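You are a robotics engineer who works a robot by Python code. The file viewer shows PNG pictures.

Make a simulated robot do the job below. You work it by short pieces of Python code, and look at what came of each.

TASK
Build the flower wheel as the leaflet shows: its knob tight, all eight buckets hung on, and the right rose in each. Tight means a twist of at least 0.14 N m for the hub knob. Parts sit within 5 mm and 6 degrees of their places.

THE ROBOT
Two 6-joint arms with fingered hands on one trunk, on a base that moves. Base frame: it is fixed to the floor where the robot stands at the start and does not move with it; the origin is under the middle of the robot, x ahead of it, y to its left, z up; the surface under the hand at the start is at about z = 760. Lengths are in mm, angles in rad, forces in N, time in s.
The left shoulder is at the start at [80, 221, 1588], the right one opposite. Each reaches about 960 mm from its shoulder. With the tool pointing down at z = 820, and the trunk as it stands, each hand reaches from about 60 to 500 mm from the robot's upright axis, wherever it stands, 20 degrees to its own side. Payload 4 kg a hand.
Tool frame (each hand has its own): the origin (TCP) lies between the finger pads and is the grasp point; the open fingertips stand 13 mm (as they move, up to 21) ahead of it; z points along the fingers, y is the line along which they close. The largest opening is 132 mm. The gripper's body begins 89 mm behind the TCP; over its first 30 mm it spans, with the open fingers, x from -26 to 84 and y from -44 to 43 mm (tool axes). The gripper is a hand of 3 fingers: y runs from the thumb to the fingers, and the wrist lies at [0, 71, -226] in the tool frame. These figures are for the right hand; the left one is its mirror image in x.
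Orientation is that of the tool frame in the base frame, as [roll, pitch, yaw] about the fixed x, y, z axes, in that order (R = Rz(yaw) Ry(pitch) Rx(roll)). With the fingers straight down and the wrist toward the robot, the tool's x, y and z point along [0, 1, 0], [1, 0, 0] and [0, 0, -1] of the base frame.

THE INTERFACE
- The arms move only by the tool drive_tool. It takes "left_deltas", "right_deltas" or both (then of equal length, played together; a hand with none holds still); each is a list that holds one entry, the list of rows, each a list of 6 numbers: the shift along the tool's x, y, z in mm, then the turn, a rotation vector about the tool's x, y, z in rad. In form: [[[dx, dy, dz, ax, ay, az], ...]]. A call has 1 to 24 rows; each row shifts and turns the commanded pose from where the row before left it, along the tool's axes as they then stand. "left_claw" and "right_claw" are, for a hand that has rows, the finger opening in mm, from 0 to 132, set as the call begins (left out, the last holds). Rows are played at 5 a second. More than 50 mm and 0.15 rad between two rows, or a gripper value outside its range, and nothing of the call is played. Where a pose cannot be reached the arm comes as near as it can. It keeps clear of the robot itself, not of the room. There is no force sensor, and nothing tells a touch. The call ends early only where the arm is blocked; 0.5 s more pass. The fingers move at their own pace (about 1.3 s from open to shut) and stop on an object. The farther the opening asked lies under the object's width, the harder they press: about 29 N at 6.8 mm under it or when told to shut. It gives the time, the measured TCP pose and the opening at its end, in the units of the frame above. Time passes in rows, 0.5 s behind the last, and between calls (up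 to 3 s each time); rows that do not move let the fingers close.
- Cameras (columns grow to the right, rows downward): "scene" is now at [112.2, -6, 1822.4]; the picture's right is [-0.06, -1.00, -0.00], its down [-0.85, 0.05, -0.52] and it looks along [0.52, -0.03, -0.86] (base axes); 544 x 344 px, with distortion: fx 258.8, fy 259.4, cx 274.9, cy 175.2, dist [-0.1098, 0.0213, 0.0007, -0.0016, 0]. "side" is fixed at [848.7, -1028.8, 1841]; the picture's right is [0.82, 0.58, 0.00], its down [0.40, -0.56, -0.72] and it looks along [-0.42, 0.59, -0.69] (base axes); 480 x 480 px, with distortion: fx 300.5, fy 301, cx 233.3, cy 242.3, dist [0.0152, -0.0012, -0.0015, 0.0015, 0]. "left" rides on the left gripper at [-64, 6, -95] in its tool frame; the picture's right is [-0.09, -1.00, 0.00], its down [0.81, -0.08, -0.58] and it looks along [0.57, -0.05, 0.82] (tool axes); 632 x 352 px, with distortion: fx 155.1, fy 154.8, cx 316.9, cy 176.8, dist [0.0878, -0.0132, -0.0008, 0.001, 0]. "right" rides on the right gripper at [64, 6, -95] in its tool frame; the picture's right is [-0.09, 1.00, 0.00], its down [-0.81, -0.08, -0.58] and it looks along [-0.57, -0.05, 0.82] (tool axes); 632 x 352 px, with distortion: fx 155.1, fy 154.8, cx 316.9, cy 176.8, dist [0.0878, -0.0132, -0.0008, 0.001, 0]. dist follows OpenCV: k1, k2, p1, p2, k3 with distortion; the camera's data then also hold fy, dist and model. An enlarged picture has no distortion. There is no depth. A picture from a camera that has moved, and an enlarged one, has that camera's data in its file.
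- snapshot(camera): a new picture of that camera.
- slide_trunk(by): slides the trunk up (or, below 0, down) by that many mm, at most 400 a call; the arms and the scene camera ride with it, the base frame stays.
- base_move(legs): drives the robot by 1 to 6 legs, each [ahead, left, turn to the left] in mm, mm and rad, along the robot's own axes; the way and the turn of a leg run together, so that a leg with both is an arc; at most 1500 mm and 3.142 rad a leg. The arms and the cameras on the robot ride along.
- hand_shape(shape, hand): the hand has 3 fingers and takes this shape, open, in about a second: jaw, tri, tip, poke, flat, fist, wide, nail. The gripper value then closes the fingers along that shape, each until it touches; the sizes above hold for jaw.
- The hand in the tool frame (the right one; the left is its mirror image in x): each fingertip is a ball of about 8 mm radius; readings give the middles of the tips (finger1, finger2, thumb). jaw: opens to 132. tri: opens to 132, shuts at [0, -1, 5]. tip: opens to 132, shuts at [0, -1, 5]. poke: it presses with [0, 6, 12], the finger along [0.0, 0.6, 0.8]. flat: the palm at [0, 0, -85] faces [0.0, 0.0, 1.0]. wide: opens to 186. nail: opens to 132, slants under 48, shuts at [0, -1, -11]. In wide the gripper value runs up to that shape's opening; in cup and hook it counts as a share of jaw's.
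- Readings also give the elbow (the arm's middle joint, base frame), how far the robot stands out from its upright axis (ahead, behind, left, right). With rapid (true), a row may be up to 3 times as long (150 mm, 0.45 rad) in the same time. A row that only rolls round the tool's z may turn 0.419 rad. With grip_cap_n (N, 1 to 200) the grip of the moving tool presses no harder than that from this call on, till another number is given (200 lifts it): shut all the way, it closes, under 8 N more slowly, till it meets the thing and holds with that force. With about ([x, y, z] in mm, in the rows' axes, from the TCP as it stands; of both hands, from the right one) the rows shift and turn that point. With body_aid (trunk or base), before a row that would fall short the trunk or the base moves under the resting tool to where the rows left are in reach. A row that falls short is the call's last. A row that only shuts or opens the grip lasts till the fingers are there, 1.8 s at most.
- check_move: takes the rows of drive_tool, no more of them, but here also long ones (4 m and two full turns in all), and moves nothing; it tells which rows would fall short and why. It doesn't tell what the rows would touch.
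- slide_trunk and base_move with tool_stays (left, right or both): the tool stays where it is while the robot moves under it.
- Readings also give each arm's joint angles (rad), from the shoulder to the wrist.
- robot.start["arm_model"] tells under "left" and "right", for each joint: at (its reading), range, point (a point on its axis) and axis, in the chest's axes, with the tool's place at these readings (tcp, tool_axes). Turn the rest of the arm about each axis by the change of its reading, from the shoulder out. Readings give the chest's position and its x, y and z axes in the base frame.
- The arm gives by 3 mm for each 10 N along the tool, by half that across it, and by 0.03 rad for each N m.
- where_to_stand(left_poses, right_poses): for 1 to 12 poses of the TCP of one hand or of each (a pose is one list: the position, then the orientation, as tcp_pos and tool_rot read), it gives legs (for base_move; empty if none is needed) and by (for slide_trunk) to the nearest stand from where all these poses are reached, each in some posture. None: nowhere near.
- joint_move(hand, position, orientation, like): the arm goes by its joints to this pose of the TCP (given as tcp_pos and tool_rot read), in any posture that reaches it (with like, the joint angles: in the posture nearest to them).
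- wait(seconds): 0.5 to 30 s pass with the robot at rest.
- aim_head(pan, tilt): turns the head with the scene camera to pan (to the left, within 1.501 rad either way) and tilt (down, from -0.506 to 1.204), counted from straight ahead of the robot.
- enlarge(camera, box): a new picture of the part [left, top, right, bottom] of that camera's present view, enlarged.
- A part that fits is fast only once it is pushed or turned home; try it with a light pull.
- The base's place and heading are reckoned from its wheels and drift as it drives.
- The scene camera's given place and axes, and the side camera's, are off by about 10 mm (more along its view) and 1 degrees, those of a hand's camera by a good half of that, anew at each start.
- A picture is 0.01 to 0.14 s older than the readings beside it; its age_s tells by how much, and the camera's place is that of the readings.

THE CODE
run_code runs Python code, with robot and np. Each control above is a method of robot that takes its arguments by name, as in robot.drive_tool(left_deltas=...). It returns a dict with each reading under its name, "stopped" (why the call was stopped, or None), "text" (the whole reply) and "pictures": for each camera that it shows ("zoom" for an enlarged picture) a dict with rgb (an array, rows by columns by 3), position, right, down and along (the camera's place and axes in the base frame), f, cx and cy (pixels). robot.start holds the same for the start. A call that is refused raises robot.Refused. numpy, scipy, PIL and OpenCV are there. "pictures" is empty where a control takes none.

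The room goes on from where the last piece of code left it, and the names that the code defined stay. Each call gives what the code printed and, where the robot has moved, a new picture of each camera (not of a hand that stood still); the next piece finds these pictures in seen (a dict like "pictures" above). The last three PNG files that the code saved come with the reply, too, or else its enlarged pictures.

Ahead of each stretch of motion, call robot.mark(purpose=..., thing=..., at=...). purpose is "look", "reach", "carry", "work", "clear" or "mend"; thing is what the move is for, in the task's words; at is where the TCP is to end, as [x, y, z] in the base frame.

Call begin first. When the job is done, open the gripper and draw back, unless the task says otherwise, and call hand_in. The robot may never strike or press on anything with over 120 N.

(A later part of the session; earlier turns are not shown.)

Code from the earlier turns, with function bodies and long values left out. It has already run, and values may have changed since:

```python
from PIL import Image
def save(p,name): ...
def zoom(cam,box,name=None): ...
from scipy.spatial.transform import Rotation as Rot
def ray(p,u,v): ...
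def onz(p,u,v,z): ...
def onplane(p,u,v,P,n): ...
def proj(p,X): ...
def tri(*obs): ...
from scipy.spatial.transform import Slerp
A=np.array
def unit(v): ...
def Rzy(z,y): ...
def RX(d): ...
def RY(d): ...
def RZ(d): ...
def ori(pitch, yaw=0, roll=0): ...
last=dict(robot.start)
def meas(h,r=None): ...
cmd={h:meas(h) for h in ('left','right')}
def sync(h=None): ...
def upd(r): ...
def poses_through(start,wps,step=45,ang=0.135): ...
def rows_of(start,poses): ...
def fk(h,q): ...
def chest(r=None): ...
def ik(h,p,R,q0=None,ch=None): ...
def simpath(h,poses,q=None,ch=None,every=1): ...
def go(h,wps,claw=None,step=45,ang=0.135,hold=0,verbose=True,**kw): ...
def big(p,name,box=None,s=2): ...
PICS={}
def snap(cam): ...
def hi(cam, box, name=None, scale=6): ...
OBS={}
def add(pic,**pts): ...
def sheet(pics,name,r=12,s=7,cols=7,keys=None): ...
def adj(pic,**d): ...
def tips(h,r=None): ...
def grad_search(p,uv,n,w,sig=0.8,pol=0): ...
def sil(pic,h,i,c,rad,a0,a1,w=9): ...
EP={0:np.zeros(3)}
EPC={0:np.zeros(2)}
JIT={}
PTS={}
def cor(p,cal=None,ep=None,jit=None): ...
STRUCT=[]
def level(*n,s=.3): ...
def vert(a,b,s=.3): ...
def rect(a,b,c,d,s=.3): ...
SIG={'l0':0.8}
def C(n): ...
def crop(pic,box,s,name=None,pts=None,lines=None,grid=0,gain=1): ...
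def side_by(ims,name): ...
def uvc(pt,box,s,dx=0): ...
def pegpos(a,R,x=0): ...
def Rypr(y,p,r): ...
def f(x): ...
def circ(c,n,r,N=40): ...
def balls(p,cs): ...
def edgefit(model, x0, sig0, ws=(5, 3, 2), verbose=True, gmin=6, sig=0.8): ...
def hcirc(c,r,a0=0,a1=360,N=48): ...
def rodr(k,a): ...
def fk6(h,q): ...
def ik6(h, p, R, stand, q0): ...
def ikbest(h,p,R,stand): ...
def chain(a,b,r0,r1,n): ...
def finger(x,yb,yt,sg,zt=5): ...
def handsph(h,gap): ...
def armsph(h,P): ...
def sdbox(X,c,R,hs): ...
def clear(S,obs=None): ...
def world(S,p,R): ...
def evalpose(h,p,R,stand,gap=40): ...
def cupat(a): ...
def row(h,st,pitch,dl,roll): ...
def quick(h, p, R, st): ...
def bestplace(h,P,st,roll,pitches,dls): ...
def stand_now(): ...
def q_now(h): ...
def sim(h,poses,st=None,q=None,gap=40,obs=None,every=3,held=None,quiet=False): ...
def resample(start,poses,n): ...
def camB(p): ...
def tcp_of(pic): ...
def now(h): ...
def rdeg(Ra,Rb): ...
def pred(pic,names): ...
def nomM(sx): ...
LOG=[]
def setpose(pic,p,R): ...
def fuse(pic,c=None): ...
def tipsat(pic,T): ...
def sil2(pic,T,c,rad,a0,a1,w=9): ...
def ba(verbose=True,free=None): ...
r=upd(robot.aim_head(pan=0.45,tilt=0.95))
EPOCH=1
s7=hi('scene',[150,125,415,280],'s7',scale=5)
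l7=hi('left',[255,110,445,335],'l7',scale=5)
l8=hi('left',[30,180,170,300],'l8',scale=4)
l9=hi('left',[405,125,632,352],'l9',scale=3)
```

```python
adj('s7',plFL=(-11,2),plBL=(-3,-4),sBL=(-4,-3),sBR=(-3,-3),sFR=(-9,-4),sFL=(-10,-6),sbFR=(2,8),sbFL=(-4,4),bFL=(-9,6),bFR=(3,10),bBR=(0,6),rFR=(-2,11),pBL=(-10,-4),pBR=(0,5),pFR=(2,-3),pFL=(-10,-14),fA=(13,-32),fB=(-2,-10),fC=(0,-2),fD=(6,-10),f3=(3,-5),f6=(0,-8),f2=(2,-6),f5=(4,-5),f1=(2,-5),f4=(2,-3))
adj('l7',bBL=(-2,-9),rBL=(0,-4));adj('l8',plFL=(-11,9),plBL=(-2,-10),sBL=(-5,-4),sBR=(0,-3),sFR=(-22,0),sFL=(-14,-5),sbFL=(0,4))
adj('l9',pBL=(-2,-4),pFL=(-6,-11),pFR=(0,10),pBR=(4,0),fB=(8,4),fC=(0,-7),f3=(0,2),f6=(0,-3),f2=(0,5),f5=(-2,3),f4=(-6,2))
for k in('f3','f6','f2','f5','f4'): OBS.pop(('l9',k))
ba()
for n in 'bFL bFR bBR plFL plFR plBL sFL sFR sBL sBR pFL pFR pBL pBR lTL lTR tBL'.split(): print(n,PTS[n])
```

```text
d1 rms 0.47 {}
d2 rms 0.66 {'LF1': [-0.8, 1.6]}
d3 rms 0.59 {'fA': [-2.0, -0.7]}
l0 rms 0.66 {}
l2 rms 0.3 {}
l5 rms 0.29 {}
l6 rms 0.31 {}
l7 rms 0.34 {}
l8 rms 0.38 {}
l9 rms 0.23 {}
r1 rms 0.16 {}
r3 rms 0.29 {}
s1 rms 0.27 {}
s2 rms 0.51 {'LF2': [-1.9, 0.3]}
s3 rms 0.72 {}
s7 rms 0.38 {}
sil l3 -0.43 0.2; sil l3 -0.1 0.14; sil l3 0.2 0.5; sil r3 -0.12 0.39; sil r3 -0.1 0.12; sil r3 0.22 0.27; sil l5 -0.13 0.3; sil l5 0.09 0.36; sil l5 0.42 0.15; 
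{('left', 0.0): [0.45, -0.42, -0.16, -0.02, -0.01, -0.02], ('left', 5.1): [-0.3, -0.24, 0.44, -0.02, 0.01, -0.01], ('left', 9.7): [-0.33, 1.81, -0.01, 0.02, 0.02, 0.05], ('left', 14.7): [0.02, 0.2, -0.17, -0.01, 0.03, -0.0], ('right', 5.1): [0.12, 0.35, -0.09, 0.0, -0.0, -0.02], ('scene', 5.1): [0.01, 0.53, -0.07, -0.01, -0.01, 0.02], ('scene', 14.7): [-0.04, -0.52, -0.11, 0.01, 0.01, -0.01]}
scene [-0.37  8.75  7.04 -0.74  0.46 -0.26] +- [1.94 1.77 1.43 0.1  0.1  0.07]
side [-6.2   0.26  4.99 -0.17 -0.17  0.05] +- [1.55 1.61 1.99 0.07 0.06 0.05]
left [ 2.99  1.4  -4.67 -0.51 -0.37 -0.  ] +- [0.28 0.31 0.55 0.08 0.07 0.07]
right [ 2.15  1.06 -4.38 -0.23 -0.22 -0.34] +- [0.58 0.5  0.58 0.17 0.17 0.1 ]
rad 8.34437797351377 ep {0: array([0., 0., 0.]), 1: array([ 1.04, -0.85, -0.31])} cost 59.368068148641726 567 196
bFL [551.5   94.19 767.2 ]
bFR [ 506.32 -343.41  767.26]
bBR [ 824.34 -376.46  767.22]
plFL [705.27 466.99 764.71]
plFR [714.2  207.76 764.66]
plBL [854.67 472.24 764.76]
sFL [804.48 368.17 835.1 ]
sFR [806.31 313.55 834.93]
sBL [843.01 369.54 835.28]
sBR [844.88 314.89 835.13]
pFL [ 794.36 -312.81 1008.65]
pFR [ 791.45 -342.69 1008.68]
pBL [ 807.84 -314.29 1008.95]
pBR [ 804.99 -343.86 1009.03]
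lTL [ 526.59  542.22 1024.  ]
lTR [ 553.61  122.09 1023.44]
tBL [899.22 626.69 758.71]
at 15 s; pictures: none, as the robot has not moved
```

```python
def toW(p,R=None):
    e=EP[EPOCH];Z=RZ(e[2]);c0=np.r_[EPC[EPOCH],0];q=Z@(A(p,float)-c0)+c0+[e[0],e[1],0]
    return q if R is None else (q,Z@R)
def toO(p,R):
    e=EP[EPOCH];Z=RZ(e[2]);c0=np.r_[EPC[EPOCH],0];return Z.T@(A(p,float)-c0-[e[0],e[1],0])+c0,Z.T@R
def measW(h): return toW(*meas(h))
def stand_now():
    c=toW(last['chest position']);return (c[0],c[1],c[2],np.degrees(last['robot x, y, heading'][2])+EP[EPOCH][2])
def sync(h=None):
    for k in ([h] if h else ['left','right']): cmd[k]=measW(k)
cmd['left']=toW(*l7['tcp']);cmd['right']=measW('right')
def go(h,wps,claw=None,step=45,ang=0.135,hold=0,verbose=True,poses=None,**kw):
    ps=list(poses) if poses is not None else poses_through(cmd[h],wps,step,ang)
    ps+= [ps[-1]]*hold
    r=None;nch=(len(ps)+23)//24;n=(len(ps)+nch-1)//nch
    while ps:
        part,ps=ps[:n],ps[n:]
        a={h+'_deltas':[rows_of(cmd[h],part)]}
        if claw is not None: a[h+'_claw']=float(claw)
        r=upd(robot.drive_tool(**a,**kw))
        cmd[h]=part[-1]
        if r['stopped'] or 'short' in r['text']:
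            print('!!',r['text']);sync(h);raise RuntimeError('move stopped')
    p,R=measW(h)
    LOG.append((r['clock'],p-cmd[h][0],rdeg(R,cmd[h][1])))
    if verbose: print(h,'cmd',cmd[h][0],'err',p-cmd[h][0],'rot err',rdeg(R,cmd[h][1]),'gap',r[h+'_finger_gap'],'t',r['clock'],'chest z',r['chest position'][2])
    return r
def lpic(box,name,scale=6,usecmd=True):
    p=hi('left',box,name,scale);p1,p2=fuse(p,toO(*cmd['left']) if usecmd else None);p['cmd']=cmd['left'];p['tips']=A(last['left_fingertips']);return p
def boxat(cam,X,half):
    s=snap(cam);s.update(epoch=EPOCH,t=-1);uv=proj(cor(s),X);lo,hi_=uv.min(0)-half,uv.max(0)+half;return [lo[0],lo[1],hi_[0],hi_[1]]
lT=(PTS['lTL']+PTS['lTR'])/2;ly=unit(PTS['lTL']-PTS['lTR']);lx=np.cross(ly,[0,0,1]);lB=lT-lx*150;lB[2]=762;lz=unit(lT-lB);RLf=np.stack([np.cross(ly,lz),ly,lz],1)
def seg(a,b,N=20): return A(a)+np.linspace(0,1,N)[:,None]*(A(b)-A(a))
def postm(x):
    c,R=A([x[0],x[1],1008.8]),Rypr(*x[2:5]);W=lambda v:c+v@R.T
    E=lambda sx,sy,z0=-45,z1=-205:W(seg([sx*x[5],sy*x[6],z0],[sx*x[5],sy*x[6],z1]))
    return [('s7',E(1,1)),('s7',E(-1,-1)),('s1',E(1,1)),('s1',E(-1,-1)),('d1',E(-1,-1,-45,-140)),('d1',E(1,-1)),('d1',E(1,1,-40,-140)),('l9',E(1,1,-30,-190)),('l9',E(-1,-1,-45,-200)),('r1',E(-1,1,-130,-205)),('r1',E(-1,-1,-130,-205))]
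PM=edgefit(postm,[799.7,-328.4,-5.7,0,0,7,15],[2,2,1,1,1,.3,.3],ws=(3,2,2))
Rg=ori(22,-5.7,-90);Pg=A([799.7,-328.4,989.5])-Rg@[0,-.6,4.7]
path1=[([725,-230,1055],ori(23,-6,-90)),(Pg-Rg[:,2]*55,Rg)]
ps=poses_through(cmd['left'],path1+[(Pg,Rg),(Pg+[0,0,50],Rg),([740,-300,1085],Rg),([700,-100,1110],ori(22,-3,-90)),([730,150,1110],ori(22,0,-90)),([820,341,1090],ori(22,2,-90)),([820,341,988],ori(22,2,-90))])
sim('left',ps,gap=62,every=2)
```

```text
[ 799.48 -328.14   -6.02   -0.01   -0.13    6.97   14.82] med 0.18 inl 209 / 220 sd [0.1  0.13 0.17 0.06 0.04 0.05 0.03]
0 [ 740.  -55. 1068.] q [ 0.28 -0.06  1.8   1.01 -0.98  0.79] e 0.0 ext 506 lf 112
2 [ 733. -143. 1062.] q [ 0.02 -0.05  1.75  0.87 -0.71  0.93] e 0.0 ext 519 lf 159
4 [ 725. -230. 1055.] q [-0.21  0.02  1.63  0.63 -0.48  1.18] e 0.0 ext 548 lf 216
6 [ 738. -292. 1026.] q [-0.32  0.15  1.38  0.57 -0.31  1.23] e 0.0 ext 602 lf 231
8 [ 770. -325. 1002.] q [-0.33  0.31  1.09  0.88 -0.19  0.91] e 0.0 ext 653 lf 233
10 [ 795. -327. 1016.] q [-0.31  0.37  1.05  0.9  -0.22  0.88] e 0.0 ext 659 lf 232
12 [ 768. -314. 1063.] q [-0.32  0.25  1.36  0.47 -0.37  1.33] e 0.0 ext 606 lf 235
14 [ 732. -260. 1090.] q [-0.28  0.08  1.65  0.42 -0.5   1.39] e 0.0 ext 542 lf 232
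16 [ 716. -180. 1100.] q [-0.13 -0.06  1.84  0.59 -0.6   1.22] e 0.0 ext 495 lf 211
18 [ 700. -100. 1110.] q [ 0.06 -0.18  1.98  0.77 -0.73  1.04] e 0.0 ext 456 lf 176
20 [ 710.  -17. 1110.] q [ 0.32 -0.19  1.99  0.97 -0.91  0.83] e 0.0 ext 454 lf 135
22 [ 720.   67. 1110.] q [ 0.57 -0.15  1.95  1.1  -1.1   0.7 ] e 0.0 ext 465 lf 108
24 [ 730.  150. 1110.] q [ 0.78 -0.05  1.86  1.18 -1.28  0.61] e 0.0 ext 490 lf 104
26 [ 766.  226. 1102.] q [ 0.91  0.12  1.64  1.22 -1.36  0.52] e 0.0 ext 545 lf 108
28 [ 802.  303. 1094.] q [ 0.99  0.31  1.36  1.25 -1.4   0.41] e 0.0 ext 606 lf 102
30 [ 820.  341. 1056.] q [ 1.03  0.44  1.05  1.29 -1.37  0.23] e 0.0 ext 658 lf 77
32 [820. 341. 988.] q [ 1.03  0.53  0.69  1.35 -1.3  -0.03] e 0.0 ext 700 lf 27
n 33 worst 0.0 ext 700 dq 0.43 {'leaflet': (27, 32), 'leafstand': (108, 32), 'table': (195, 32), 'wall': (84, 32)}
at 15 s; pictures: none, as the robot has not moved
```

```python
Rg=ori(22,-5.8,-90);Pg=A([799.5,-328.2,989.5])-Rg@[0,-.6,4.7]
robot.mark(purpose='reach',thing='post',at=Pg.round(0).tolist())
go('left',[([725,-230,1055],ori(23,-6,-90)),(Pg-Rg[:,2]*50,Rg)],claw=56)
l10=lpic([235,90,400,290],'l10')
def boxlines(c,R,hs):
    v=A([[x,y,z] for x in(-1,1) for y in(-1,1) for z in(-1,1)])*hs@R.T+c
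    return [v[[0,1,3,2,0]],v[[4,5,7,6,4]],v[[0,4]],v[[1,5]],v[[2,6]],v[[3,7]]]
crop('l10',(0,0,*l10['rgb'].shape[1::-1]),1,'z0.png',lines=boxlines(A([799.5,-328.2,888.8]),RZ(-5.8),A([7,15,120])));save(l10,'z1.png')
```

```text
left cmd [ 749.1  -322.48 1009.99] err [ 0.83  0.38 -1.59] rot err [ 0.11 -0.08 -0.03] gap 56.1 t 16.8 chest z 1528.2
at 17 s; pictures: scene, left, side, z0.png, z1.png
```

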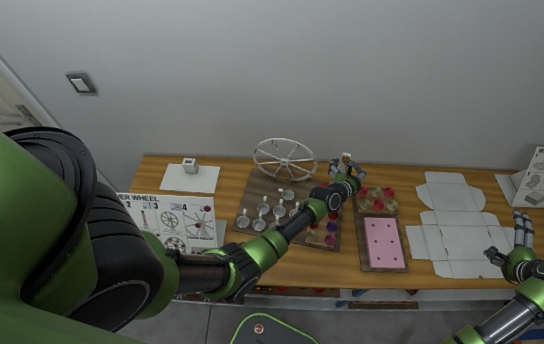

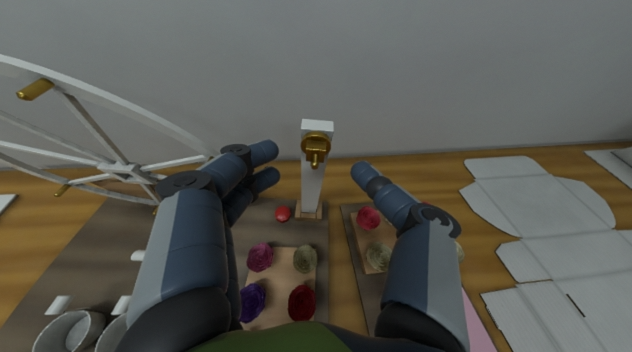

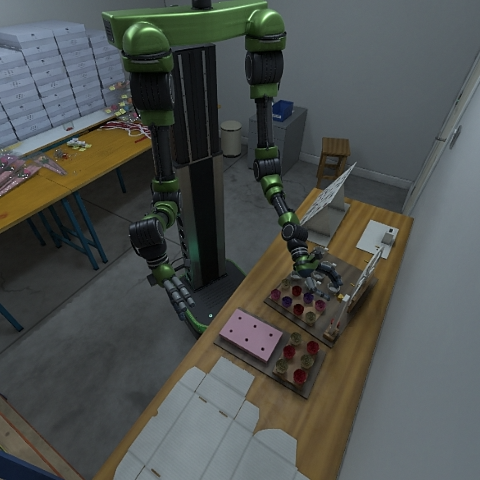

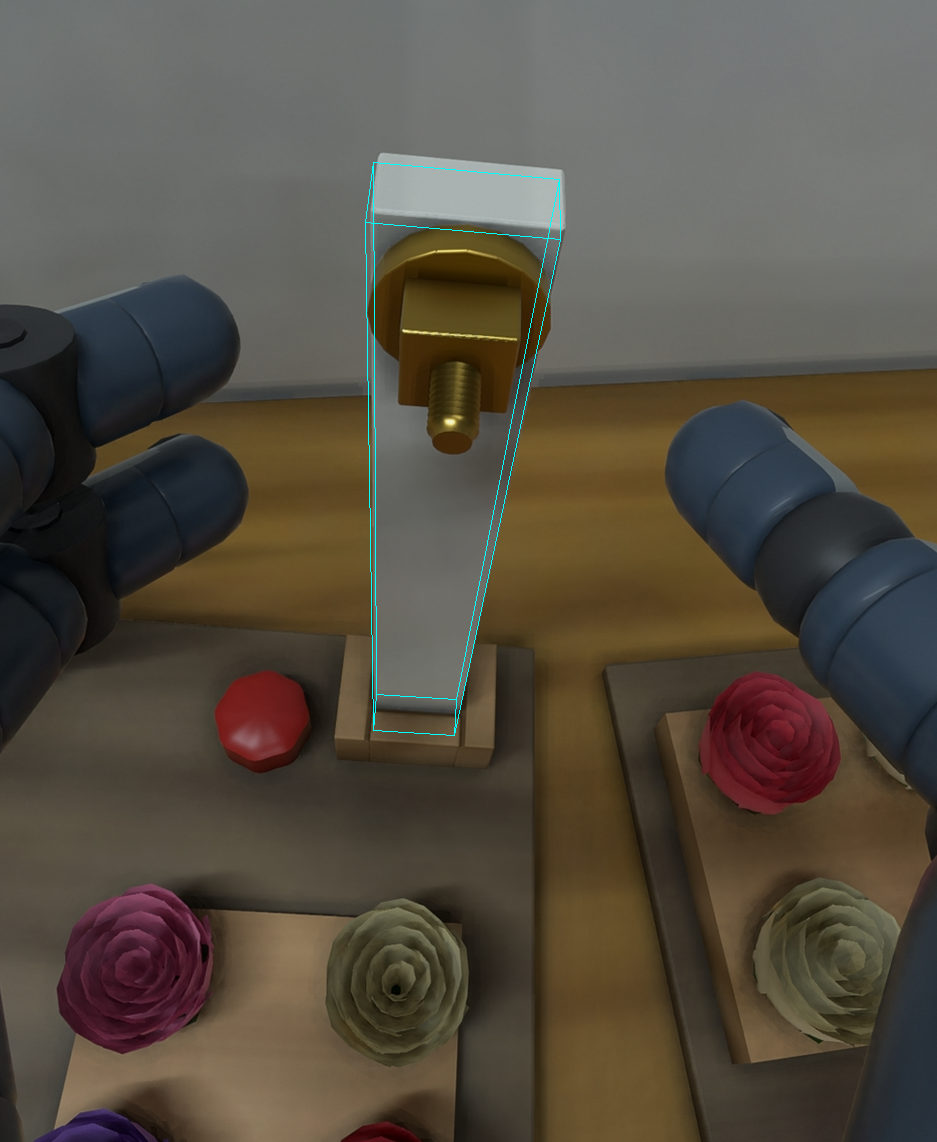

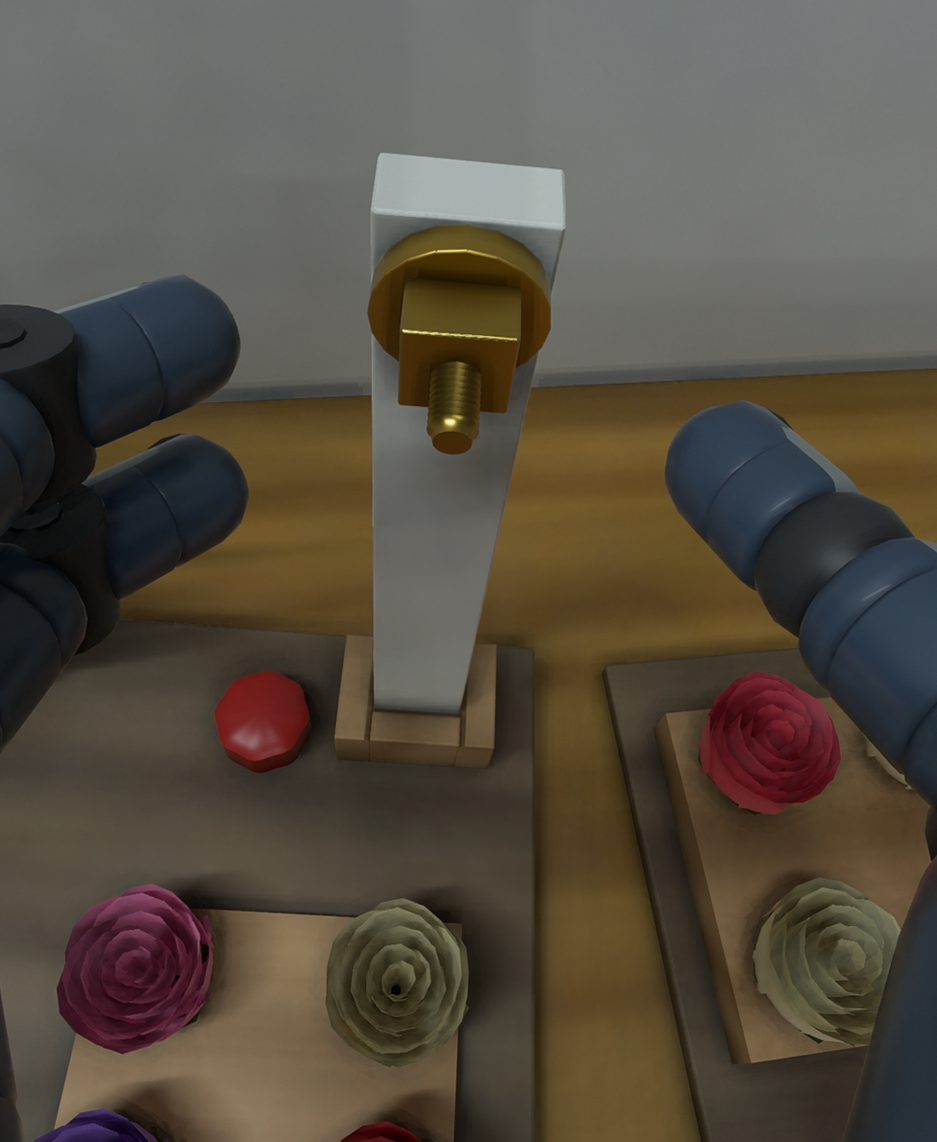

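```python
add('l10',pBL=(379,152.5),pBR=(564.5,169.5),pFR=(566,231),pFL=(369.5,211),hBL=(346,635),hFL=(335,738),hFR=(494,749),bBR=(534,649),qTL=(401,330),qTR=(520,340),qBR=(506,413),qBL=(398.5,404),stud=(452,440.5),knob=(263,714))
B1,B2=(600,60),(450,335)
add('s1',qTL=uvc((197,319),B1,6),qTR=uvc((354,324),B1,6),qBR=uvc((325,422),B1,6),qBL=uvc((166,416),B1,6),knob=(511.5,275.5))
add('d1',qTL=uvc((786,86),B2,6,544),qTR=uvc((700,203),B2,6,544),qBR=uvc((655,305),B2,6,544))
add('r1',knob=(851,57));add('l9',stud=(792.5-456,112));SIG['l10']=1.0
add('s7',knob=(884,312.5))
rect('qTL','qTR','qBR','qBL',s=.3);STRUCT.pop()
ba(False)
o=np.mean([PTS[k] for k in('pFL','pFR','pBL','pBR')],0);print(o,JIT[('left',16.8)])
for n in 'pFL pFR pBL pBR qTL qTR qBR qBL stud'.split(): print(n,RZ(-5.8).T@(PTS[n]-o))
print(PTS['knob'])
sheet(['l10'],'z0.png',r=14,s=6)
```

```text
scene [ 0.17  8.77  6.93 -0.72  0.45 -0.28] +- [1.84 1.73 1.39 0.09 0.09 0.07]
side [-6.16  0.03  4.95 -0.18 -0.17  0.04] +- [1.52 1.54 1.88 0.07 0.06 0.05]
left [ 2.88  1.49 -4.56 -0.47 -0.33 -0.03] +- [0.27 0.3  0.54 0.07 0.06 0.07]
right [ 1.91  0.91 -4.46 -0.3  -0.14 -0.35] +- [0.56 0.48 0.58 0.16 0.16 0.1 ]
rad 8.344771259833607 ep {0: array([0., 0., 0.]), 1: array([ 0.74, -0.68, -0.3 ])} cost 70.9315806502222 627 220
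[ 799.71 -328.61 1009.19] [-0.03  0.13 -1.04 -0.08  0.02  0.01]
pFL [-6.77 15.05 -0.11]
pFR [ -6.85 -15.    -0.24]
pBL [ 6.78 14.85  0.15]
pBR [  6.85 -14.9    0.2 ]
qTL [-24.09   8.79  -6.72]
qTR [-23.99  -8.89  -6.78]
qBR [-24.58  -8.86 -23.67]
qBL [-24.66   8.8  -23.58]
stud [-36.88   0.03 -15.49]
[ 796.68 -273.93  782.38]
at 17 s; pictures: z0.png
```

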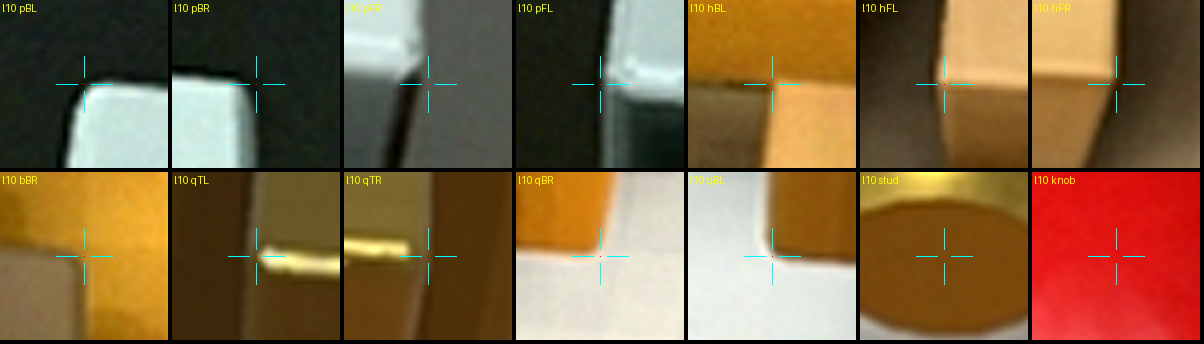

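```python
Pg=A([799.7,-328.6,990.5])-Rg@[0,-.6,4.7]
robot.mark(purpose='reach',thing='post',at=Pg.round(0).tolist())
go('left',[(Pg,Rg)],step=26)
r=go('left',[(Pg,Rg)],claw=0)
print(r['left_fingertips'])
l11=lpic([235,40,400,270],'l11',scale=4);save(l11,'z0.png')
d11=hi('side',boxat('side',Pg,28),'d11');crop(d11,(0,0,*d11['rgb'].shape[1::-1]),2.5,'z1.png',gain=1.6)
```

```text
left cmd [ 795.43 -327.56  992.26] err [ 0.18 -1.67 -2.26] rot err [ 0.11 -0.08 -0.03] gap 56.5 t 17.8 chest z 1528.1
left cmd [ 795.43 -327.56  992.26] err [ 0.29 -1.37 -2.06] rot err [0.12 0.03 0.09] gap 26.6 t 20.6 chest z 1526.7
[[-11.7, 19.8, 5.4], [11.6, 20.1, 4.7], [-0.4, -21.3, 2.9]]
at 21 s; pictures: scene, left, side, z0.png, z1.png
```

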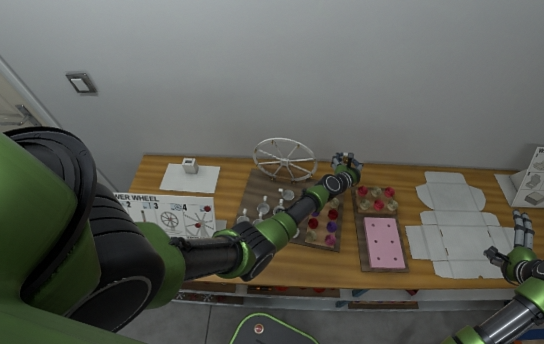

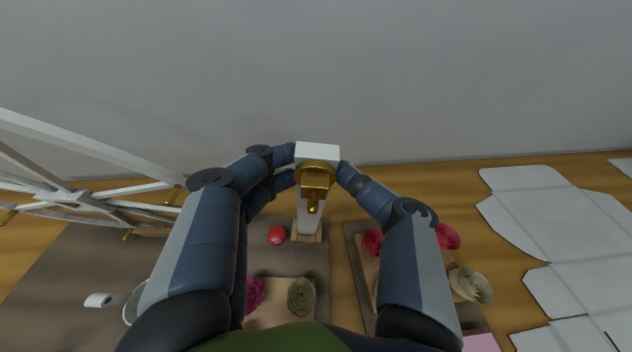

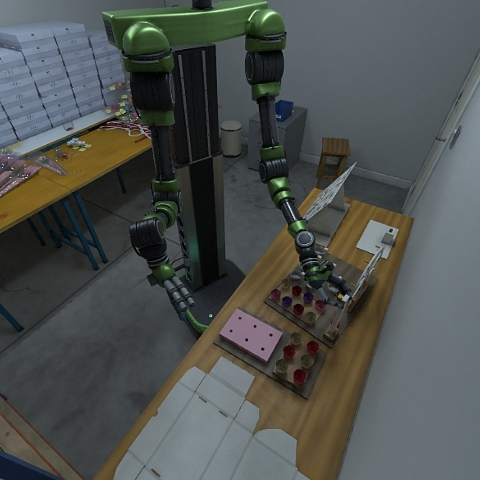

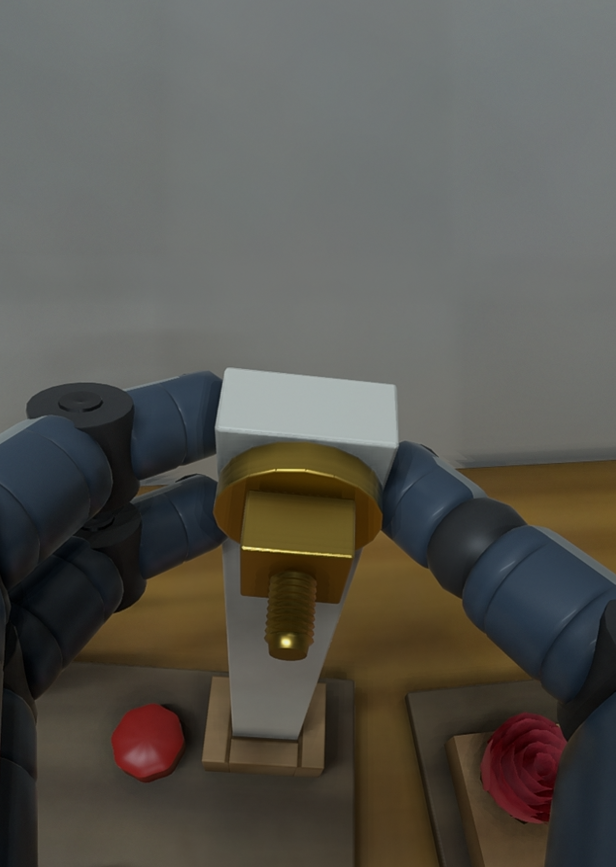

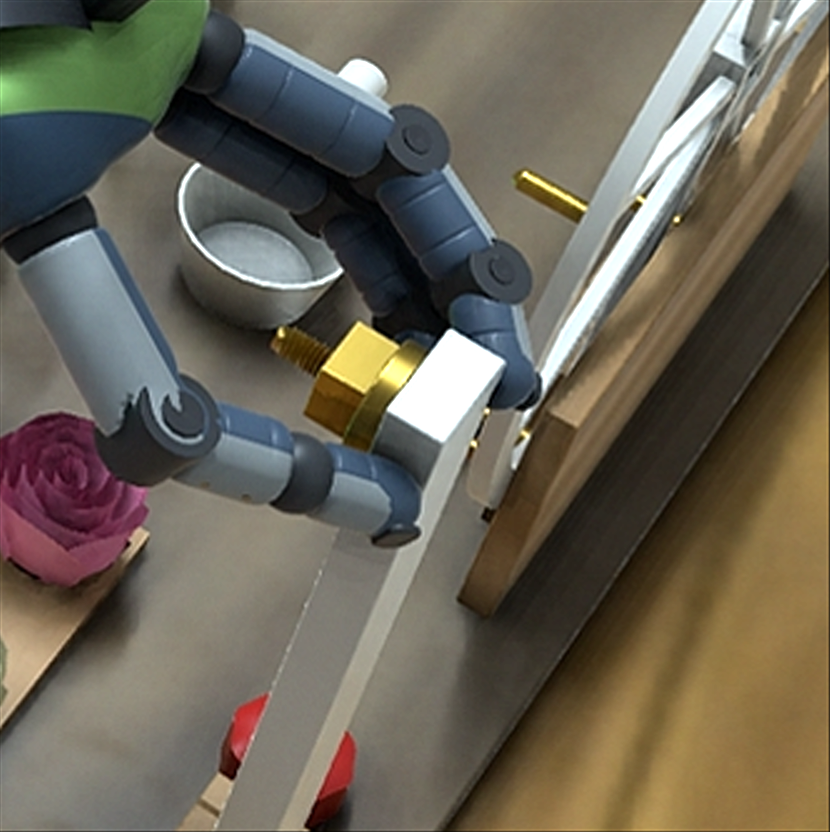

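```python
SOCK=np.mean([PTS[k] for k in('sFL','sFR','sBL','sBR')],0);YAW=float(np.degrees(np.arctan2(*(PTS['plBL']-PTS['plFL']+PTS['plBR']-PTS['plFR'])[1::-1])))
v=PTS['plFL']-PTS['plFR']+PTS['plBL']-PTS['plBR'];print(SOCK,YAW,np.degrees(np.arctan2(-v[0],v[1])));YAW=2.0
Rs=ori(22,YAW,-90);Ps=SOCK+[0,0,223.3+14]-Rs@[0,-.6,4.7]
def smooth(start,wps,step=45,ang=0.135,rad=30):
    # polyline with rounded corners, evenly timed
    P=[A(start[0],float)]+[A(w[0],float) for w in wps];Rr=[start[1]]+[w[1] for w in wps]
    L=[max(np.linalg.norm(P[i+1]-P[i])/step,np.linalg.norm(Rot.from_matrix(Rr[i].T@Rr[i+1]).as_rotvec())/ang,1e-6) for i in range(len(P)-1)]
    T=np.r_[0,np.cumsum(L)];sl=Slerp(T,Rot.from_matrix(Rr));n=int(np.ceil(T[-1]));out=[];w=rad/step
    for t in np.linspace(0,T[-1],n+1)[1:]:
        ww=min(w,t,T[-1]-t);tt=np.clip(t+np.linspace(-ww,ww,9),0,T[-1])
        out.append((A([np.interp(tt,T,A(P)[:,k]).mean() for k in range(3)]),sl(tt).mean().as_matrix()))
    return out
robot.mark(purpose='carry',thing='post',at=Ps.round(0).tolist())
ps=poses_through(cmd['left'],[(Pg+[0,0,12],Rg),(Pg+[0,0,42],Rg,30)])
ps+=smooth(ps[-1],[([770,-315,1075],Rg),([730,-270,1098],Rg),([705,-100,1108],ori(22,-3,-90)),([730,120,1108],ori(22,0,-90)),(Ps+[-8,-15,22],Rs)],step=42)
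ps+=poses_through(ps[-1],[(Ps,Rs,16)])
print(len(ps));sim('left',ps,quiet=True)
r=go('left',None,poses=ps);print(r['left_fingertips'])
```

```text
[824.64 341.51 835.29] 2.031717855102888 1.9965044153563283
22
n 22 worst 0.0 ext 666 dq 0.34 {'leaflet': (91, 21), 'leafstand': (193, 21), 'table': (211, 0), 'wall': (84, 21)}
left cmd [ 820.26  341.96 1074.35] err [-2.01  0.9   0.85] rot err [-0.2  -0.13 -0.03] gap 26.8 t 25.9 chest z 1528.0
[[-11.7, 19.8, 5.4], [11.6, 20.1, 4.7], [-0.4, -21.3, 2.9]]
at 26 s; pictures: scene, left, side
```

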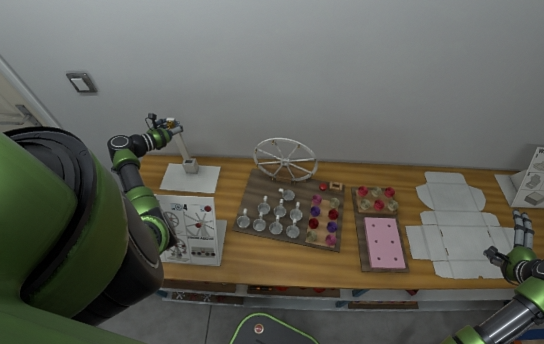

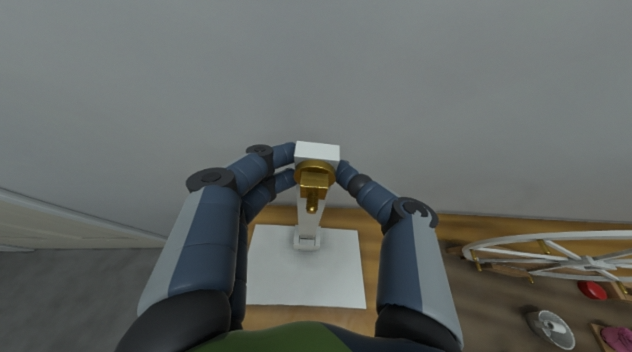

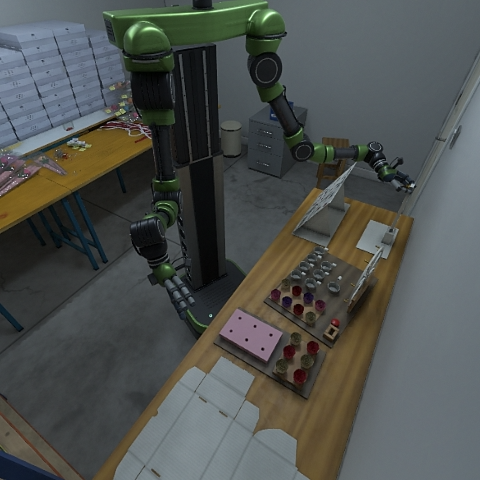

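```python
l12=lpic([240,130,375,315],'l12')
s12=hi('scene',[150,105,230,200],'s12');d12=hi('side',[352,175,425,262],'d12')
def full(p,s=1,name=None,**k): return crop(p,(0,0,*(PICS[p] if isinstance(p,str) else p)['rgb'].shape[1::-1]),s,name,**k)
full(l12,1,'z0.png');side_by([full(s12,1.4,gain=1.3),full(d12,1.5,gain=1.4)],'z1.png')
def around(p,X,half,s,**k):
    uv=proj(cor(PICS[p] if isinstance(p,str) else p),X)[0].round();b=(uv[0]-half,uv[1]-half,uv[0]+half,uv[1]+half);print(b);return crop(p,b,s,**k)
side_by([around(l12,SOCK,100,2.2,gain=1.2),around(s12,SOCK+[0,0,5],55,4,gain=1.3),around(d12,SOCK+[0,0,5],44,5,gain=1.3)],'z2.png')
```

```text
(np.float64(273.0), np.float64(518.0), np.float64(473.0), np.float64(718.0))
(np.float64(190.0), np.float64(283.0), np.float64(300.0), np.float64(393.0))
(np.float64(189.0), np.float64(280.0), np.float64(277.0), np.float64(368.0))
at 26 s; pictures: z0.png, z1.png, z2.png
```

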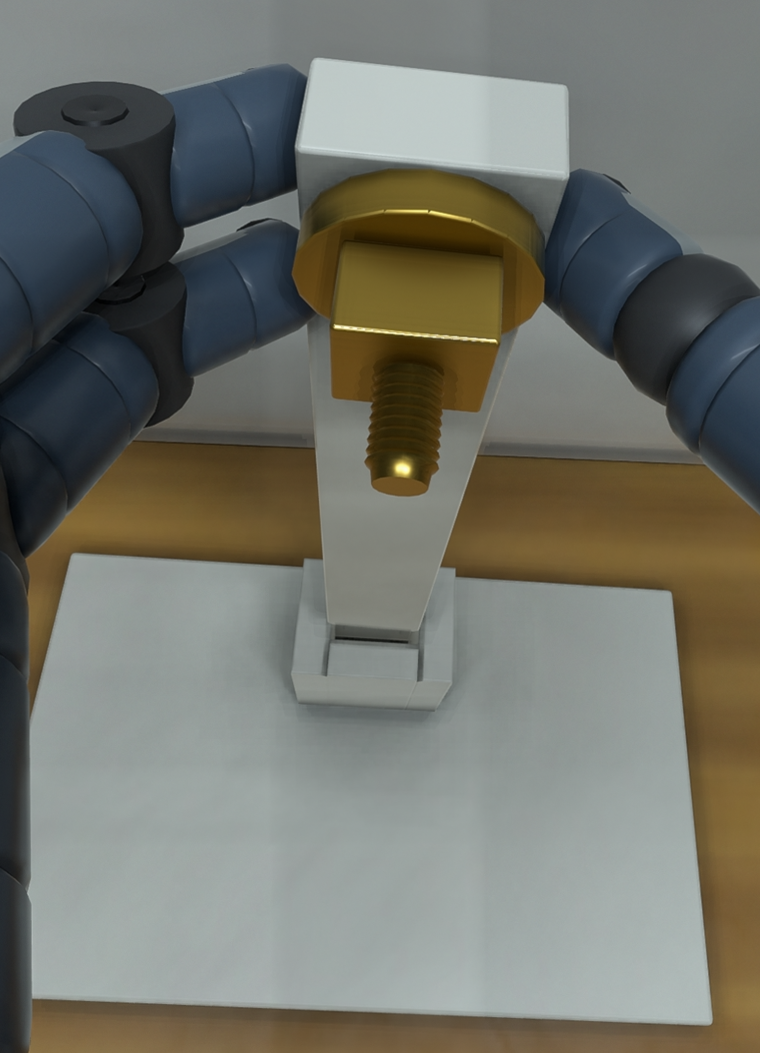

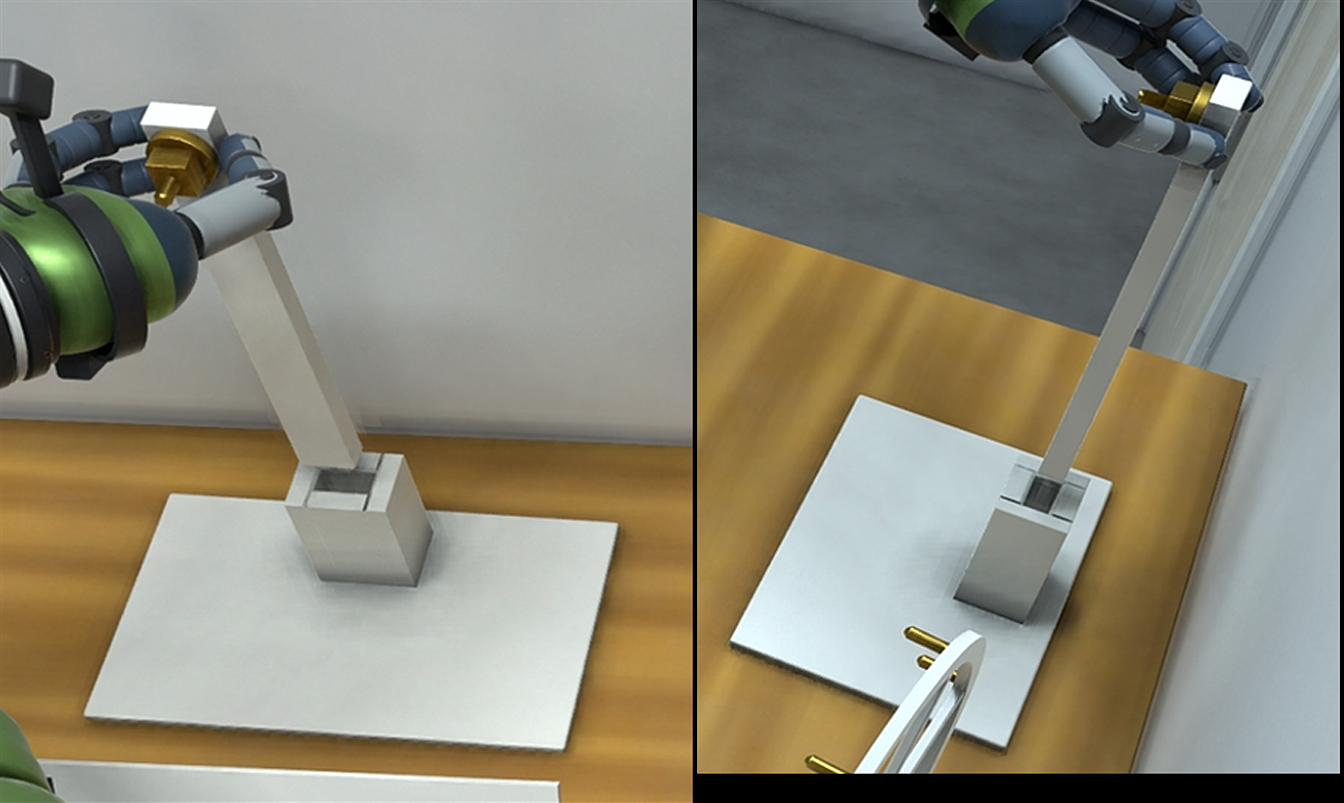

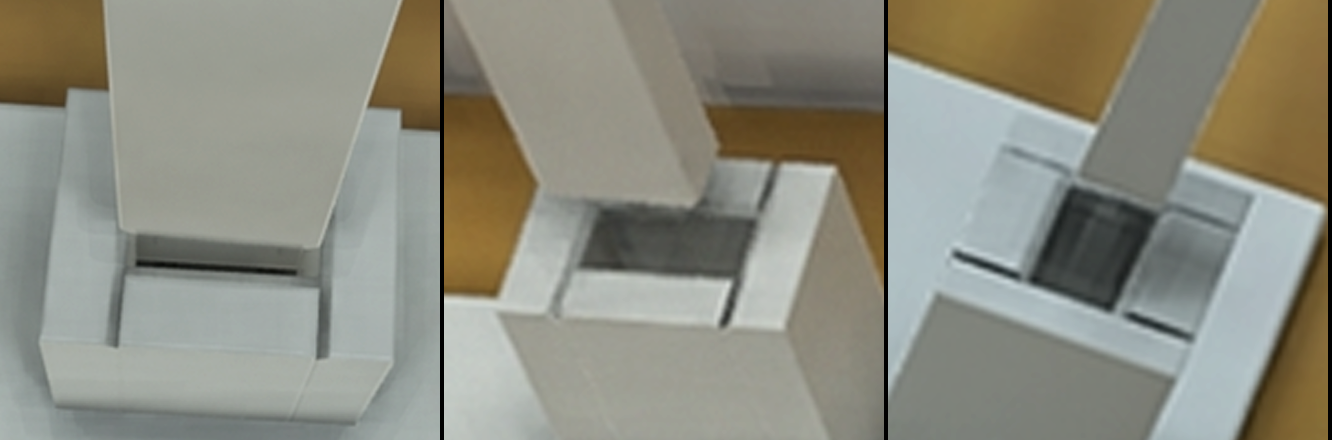

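```python
add('l12',**{k:uvc(v,(273,518),2.2) for k,v in dict(sBL=(68,89),sBR=(401,112),sFR=(392,361),sFL=(40,341),sbFL=(56,406),sbFR=(357,423)).items()},plBL=(71.5,552.5),plBR=(672,591),plFR=(712,1023))
add('s12',**{k:uvc(v,(190,283),4,444) for k,v in dict(sBR=(835,167),sFR=(785,328),sFL=(498,311)).items()},**{k:uvc(v,(0,0),1.4) for k,v in dict(plBL=(170,493),plBR=(619,523),plFR=(566,748),plFL=(85,716)).items()})
add('d12',**{k:uvc(v,(189,280),5,888) for k,v in dict(sFR=(937,292),sBR=(1173,373),sFL=(1014,113)).items()},**{k:uvc(v,(0,0),1.5,697) for k,v in dict(plFL=(860,395),plFR=(730,640),plBL=(1112,483),plBR=(1005,746)).items()})
ba(False);print(JIT[('left',25.9)],JIT[('scene',25.9)])
SOCK=np.mean([PTS[k] for k in('sFL','sFR','sBL','sBR')],0);print(SOCK)
def postm2(x):
    c,R=A(x[:3]),Rypr(*x[3:6]);W=lambda v:c+v@R.T;hx,hy,L=6.9,14.9,x[6]
    E=lambda sx,sy,z0,z1:W(seg([sx*hx,sy*hy,z0],[sx*hx,sy*hy,z1]))
    T=lambda a,b,z:W(seg([a[0]*hx,a[1]*hy,z],[b[0]*hx,b[1]*hy,z],12)[2:-2])
    return [('l12',E(-1,1,3,150)),('l12',E(-1,-1,3,150)),('l12',T((1,1),(1,-1),L)),('l12',T((-1,1),(1,1),L)),('l12',T((-1,-1),(1,-1),L)),('l12',T((-.9,.9),(-.9,-.9),0)),
      ('s12',E(-1,1,3,130)),('s12',E(1,-1,5,150)),('s12',T((1,1),(1,-1),L)),('s12',T((-1,1),(1,1),L)),('s12',T((-.9,.9),(-.9,-.9),0)),
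      ('d12',E(-1,1,3,170)),('d12',E(1,-1,5,110)),('d12',T((-1,1),(1,1),L)),('d12',T((-1,-1),(-1,1),L)),('d12',T((-.9,-.9),(.9,-.9),0))]
x=edgefit(postm2,[*(SOCK+[0,0,14]),2,0,0,242],[3,3,3,2,1.5,1.5,2],ws=(9,5,3,2));PH=x
print('foot offset',RZ(YAW).T@(x[:3]-SOCK))
L=boxlines(x[:3]+Rypr(*x[3:6])@[0,0,x[6]/2],Rypr(*x[3:6]),A([7,15,x[6]/2]))
side_by([around(l12,SOCK,100,2.2,gain=1.2,lines=L),around(s12,SOCK+[0,0,5],55,4,gain=1.3,lines=L),around(d12,SOCK+[0,0,5],44,5,gain=1.3,lines=L)],'z2.png')
```

```text
scene [ 0.    8.15  7.2  -0.76  0.47 -0.26] +- [1.75 1.66 1.32 0.09 0.09 0.07]
side [-5.36  0.56  4.8  -0.15 -0.21  0.04] +- [1.45 1.47 1.8  0.06 0.06 0.05]
left [ 2.89  1.39 -4.55 -0.49 -0.33 -0.04] +- [0.26 0.3  0.54 0.07 0.06 0.06]
right [ 1.91  0.86 -4.44 -0.31 -0.14 -0.36] +- [0.56 0.48 0.58 0.16 0.16 0.1 ]
rad 8.366464724650843 ep {0: array([0., 0., 0.]), 1: array([ 0.7 , -0.22, -0.29])} cost 85.00749565866192 685 232
[ 0.03  0.53  0.81 -0.    0.03  0.03] [ 0.   -0.05  0.04  0.01  0.01 -0.03]
[824.33 341.4  835.41]
[823.82 342.51 853.85   1.11  -0.31  -0.14 242.27] med 0.3 inl 158 / 200 sd [0.06 0.04 0.18 0.24 0.03 0.01 0.2 ]
foot offset [-0.47  1.12 18.44]
(np.float64(276.0), np.float64(519.0), np.float64(476.0), np.float64(719.0))
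(np.float64(189.0), np.float64(283.0), np.float64(299.0), np.float64(393.0))
(np.float64(188.0), np.float64(280.0), np.float64(276.0), np.float64(368.0))
at 26 s; pictures: z2.png
```

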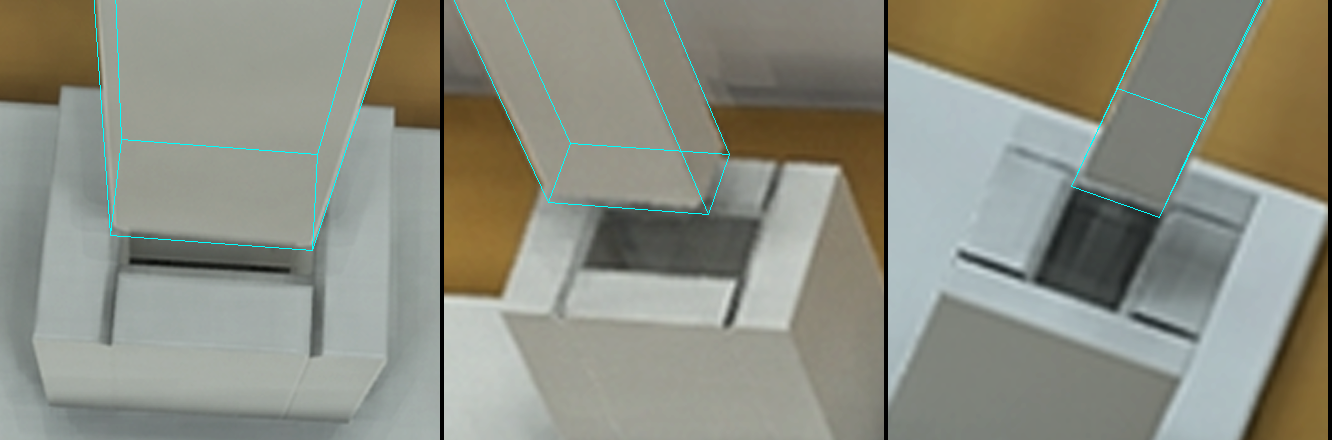

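```python
def retarget(h,cur,des):
    # tool pose that brings a held thing from pose cur to pose des
    D=des[1]@cur[1].T;p,R=cmd[h];return des[0]+D@(p-cur[0]),D@R
Pi,Ri=retarget('left',(A(PH[:3]),Rypr(*PH[3:6])),(SOCK.copy(),RZ(1.8)))
print(Pi)
robot.mark(purpose='carry',thing='post',at=(Pi-[0,0,70]).round(0).tolist())
r=go('left',[(Pi+[0,0,7],Ri,12),(Pi-[0,0,12],Ri,5)]);print(r['left_fingertips'])
l13=lpic([240,130,375,335],'l13',scale=4);s13=hi('scene',[150,105,230,200],'s13')
side_by([full(l13,1),full(s13,1.4,gain=1.3)],'z1.png')
```

```text
[ 821.98  340.32 1055.92]
left cmd [ 821.98  340.32 1043.92] err [-1.82  3.28 -1.02] rot err [-0.08  0.43  0.04] gap 26.8 t 28.0 chest z 1528.0
[[-11.7, 19.8, 5.4], [11.6, 20.1, 4.7], [-0.4, -21.3, 2.9]]
at 28 s; pictures: scene, left, side, z1.png
```

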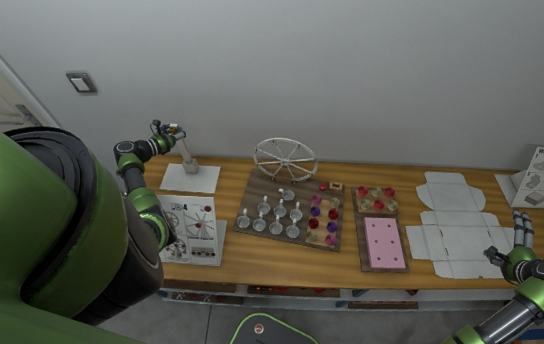

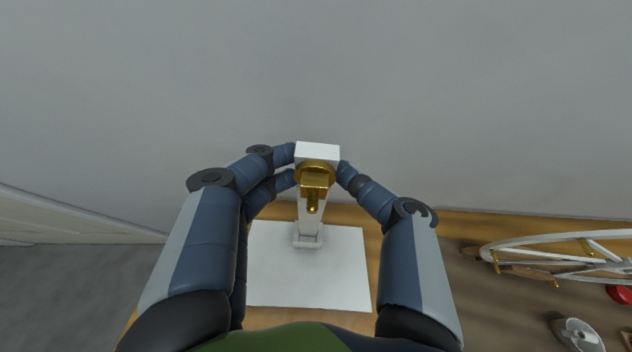

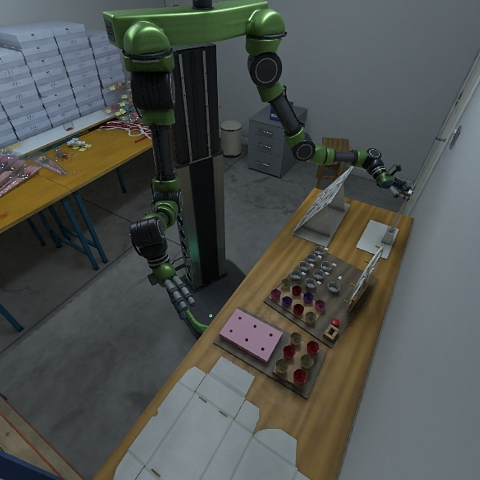

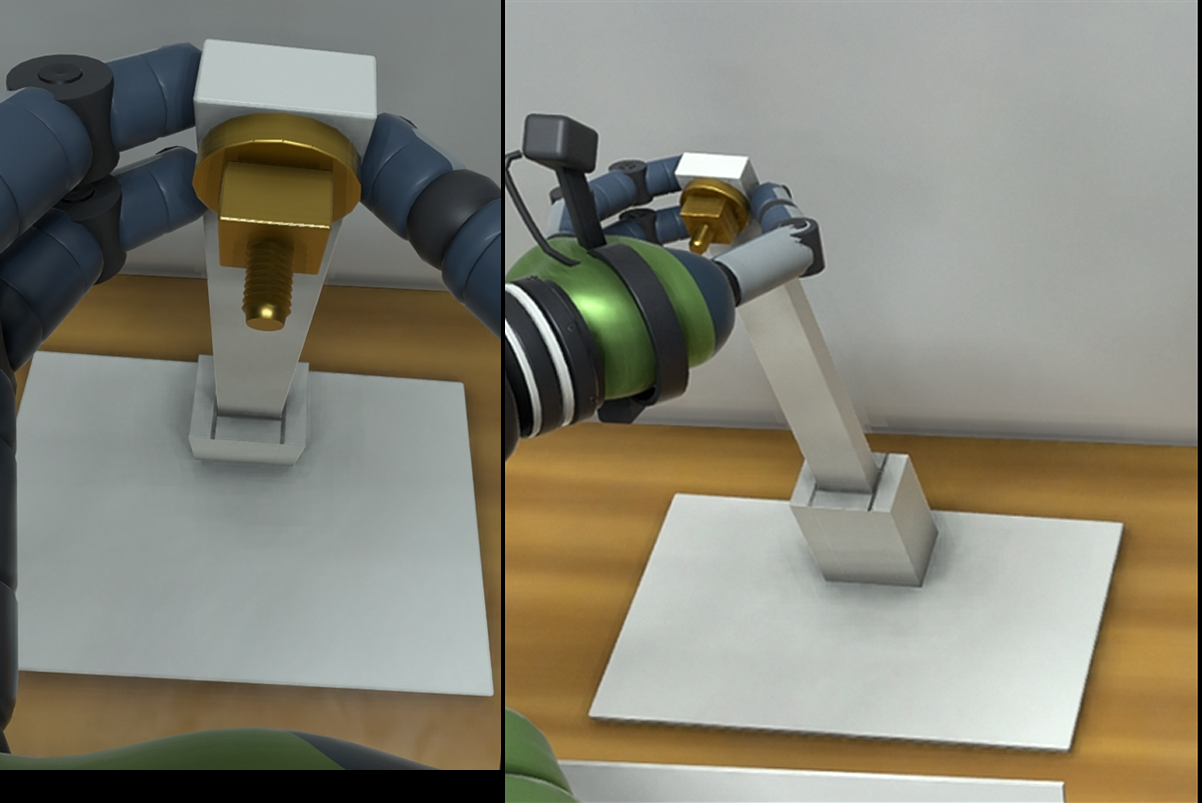

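```python
ps=poses_through(cmd['left'],[(Pi-[0,0,56],Ri,12),(Pi-[0,0,66],Ri,5)]);sim('left',ps+[(Pi-[0,0,76],Ri)],quiet=True)
r=go('left',None,poses=ps);print(r['left_fingertips'],r['left_elbow'],r['left_joint angles'])
def posttop(pics,x0):
    def m(x):
        c,R=A(x[:3]),Rypr(*x[3:6]);W=lambda v:c+v@R.T;hx,hy=6.9,14.9
        E=lambda sx,sy,z0,z1:W(seg([sx*hx,sy*hy,z0],[sx*hx,sy*hy,z1]))
        T=lambda a,b:W(seg([a[0]*hx,a[1]*hy,0],[b[0]*hx,b[1]*hy,0],12)[2:-2])
        o=[]
        for p in pics:
            o+=[(p,T((1,1),(1,-1))),(p,T((-1,1),(1,1))),(p,T((-1,-1),(1,-1))),(p,T((-1,-1),(-1,1)))]
            o+=[(p,E(-1,1,-100,-165)),(p,E(1,-1,-100,-150))]
        return o
    return edgefit(m,x0,[3,3,5,1,1,1],ws=(7,4,2,2))
s14=hi('scene',[150,105,230,200],'s14');d14=hi('side',[352,175,425,262],'d14')
x=posttop(['s14','d14'],[*(SOCK+[0,0,242.3-66]),2,0,0]);print('depth',242.3-(x[2]-SOCK[2]))
L=boxlines(x[:3]-Rypr(*x[3:6])@[0,0,85],Rypr(*x[3:6]),A([7,15,85]))
side_by([full(s14,1.4,gain=1.3,lines=L),full(d14,1.5,gain=1.4,lines=L)],'z1.png')
```

```text
n 7 worst 0.0 ext 705 dq 0.08 {'leaflet': (24, 6), 'leafstand': (102, 6), 'table': (187, 6), 'wall': (82, 0)}
left cmd [821.98 340.32 989.92] err [ 0.78  1.56 -0.22] rot err [0.03 0.32 0.19] gap 26.8 t 29.8 chest z 1528.1
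[[-11.7, 19.8, 5.4], [11.6, 20.1, 4.7], [-0.4, -21.3, 2.9]] [362.3, 204.1, 1222.2] [1.023, 0.513, 0.0, 0.744, 1.339, -1.293, 0.007]
[ 826.27  341.54 1009.49    2.7     0.58    0.14] med 0.14 inl 139 / 144 sd [0.08 0.13 0.13 0.23 0.05 0.07]
depth 68.21470615712241
at 30 s; pictures: scene, left, side, z1.png
```

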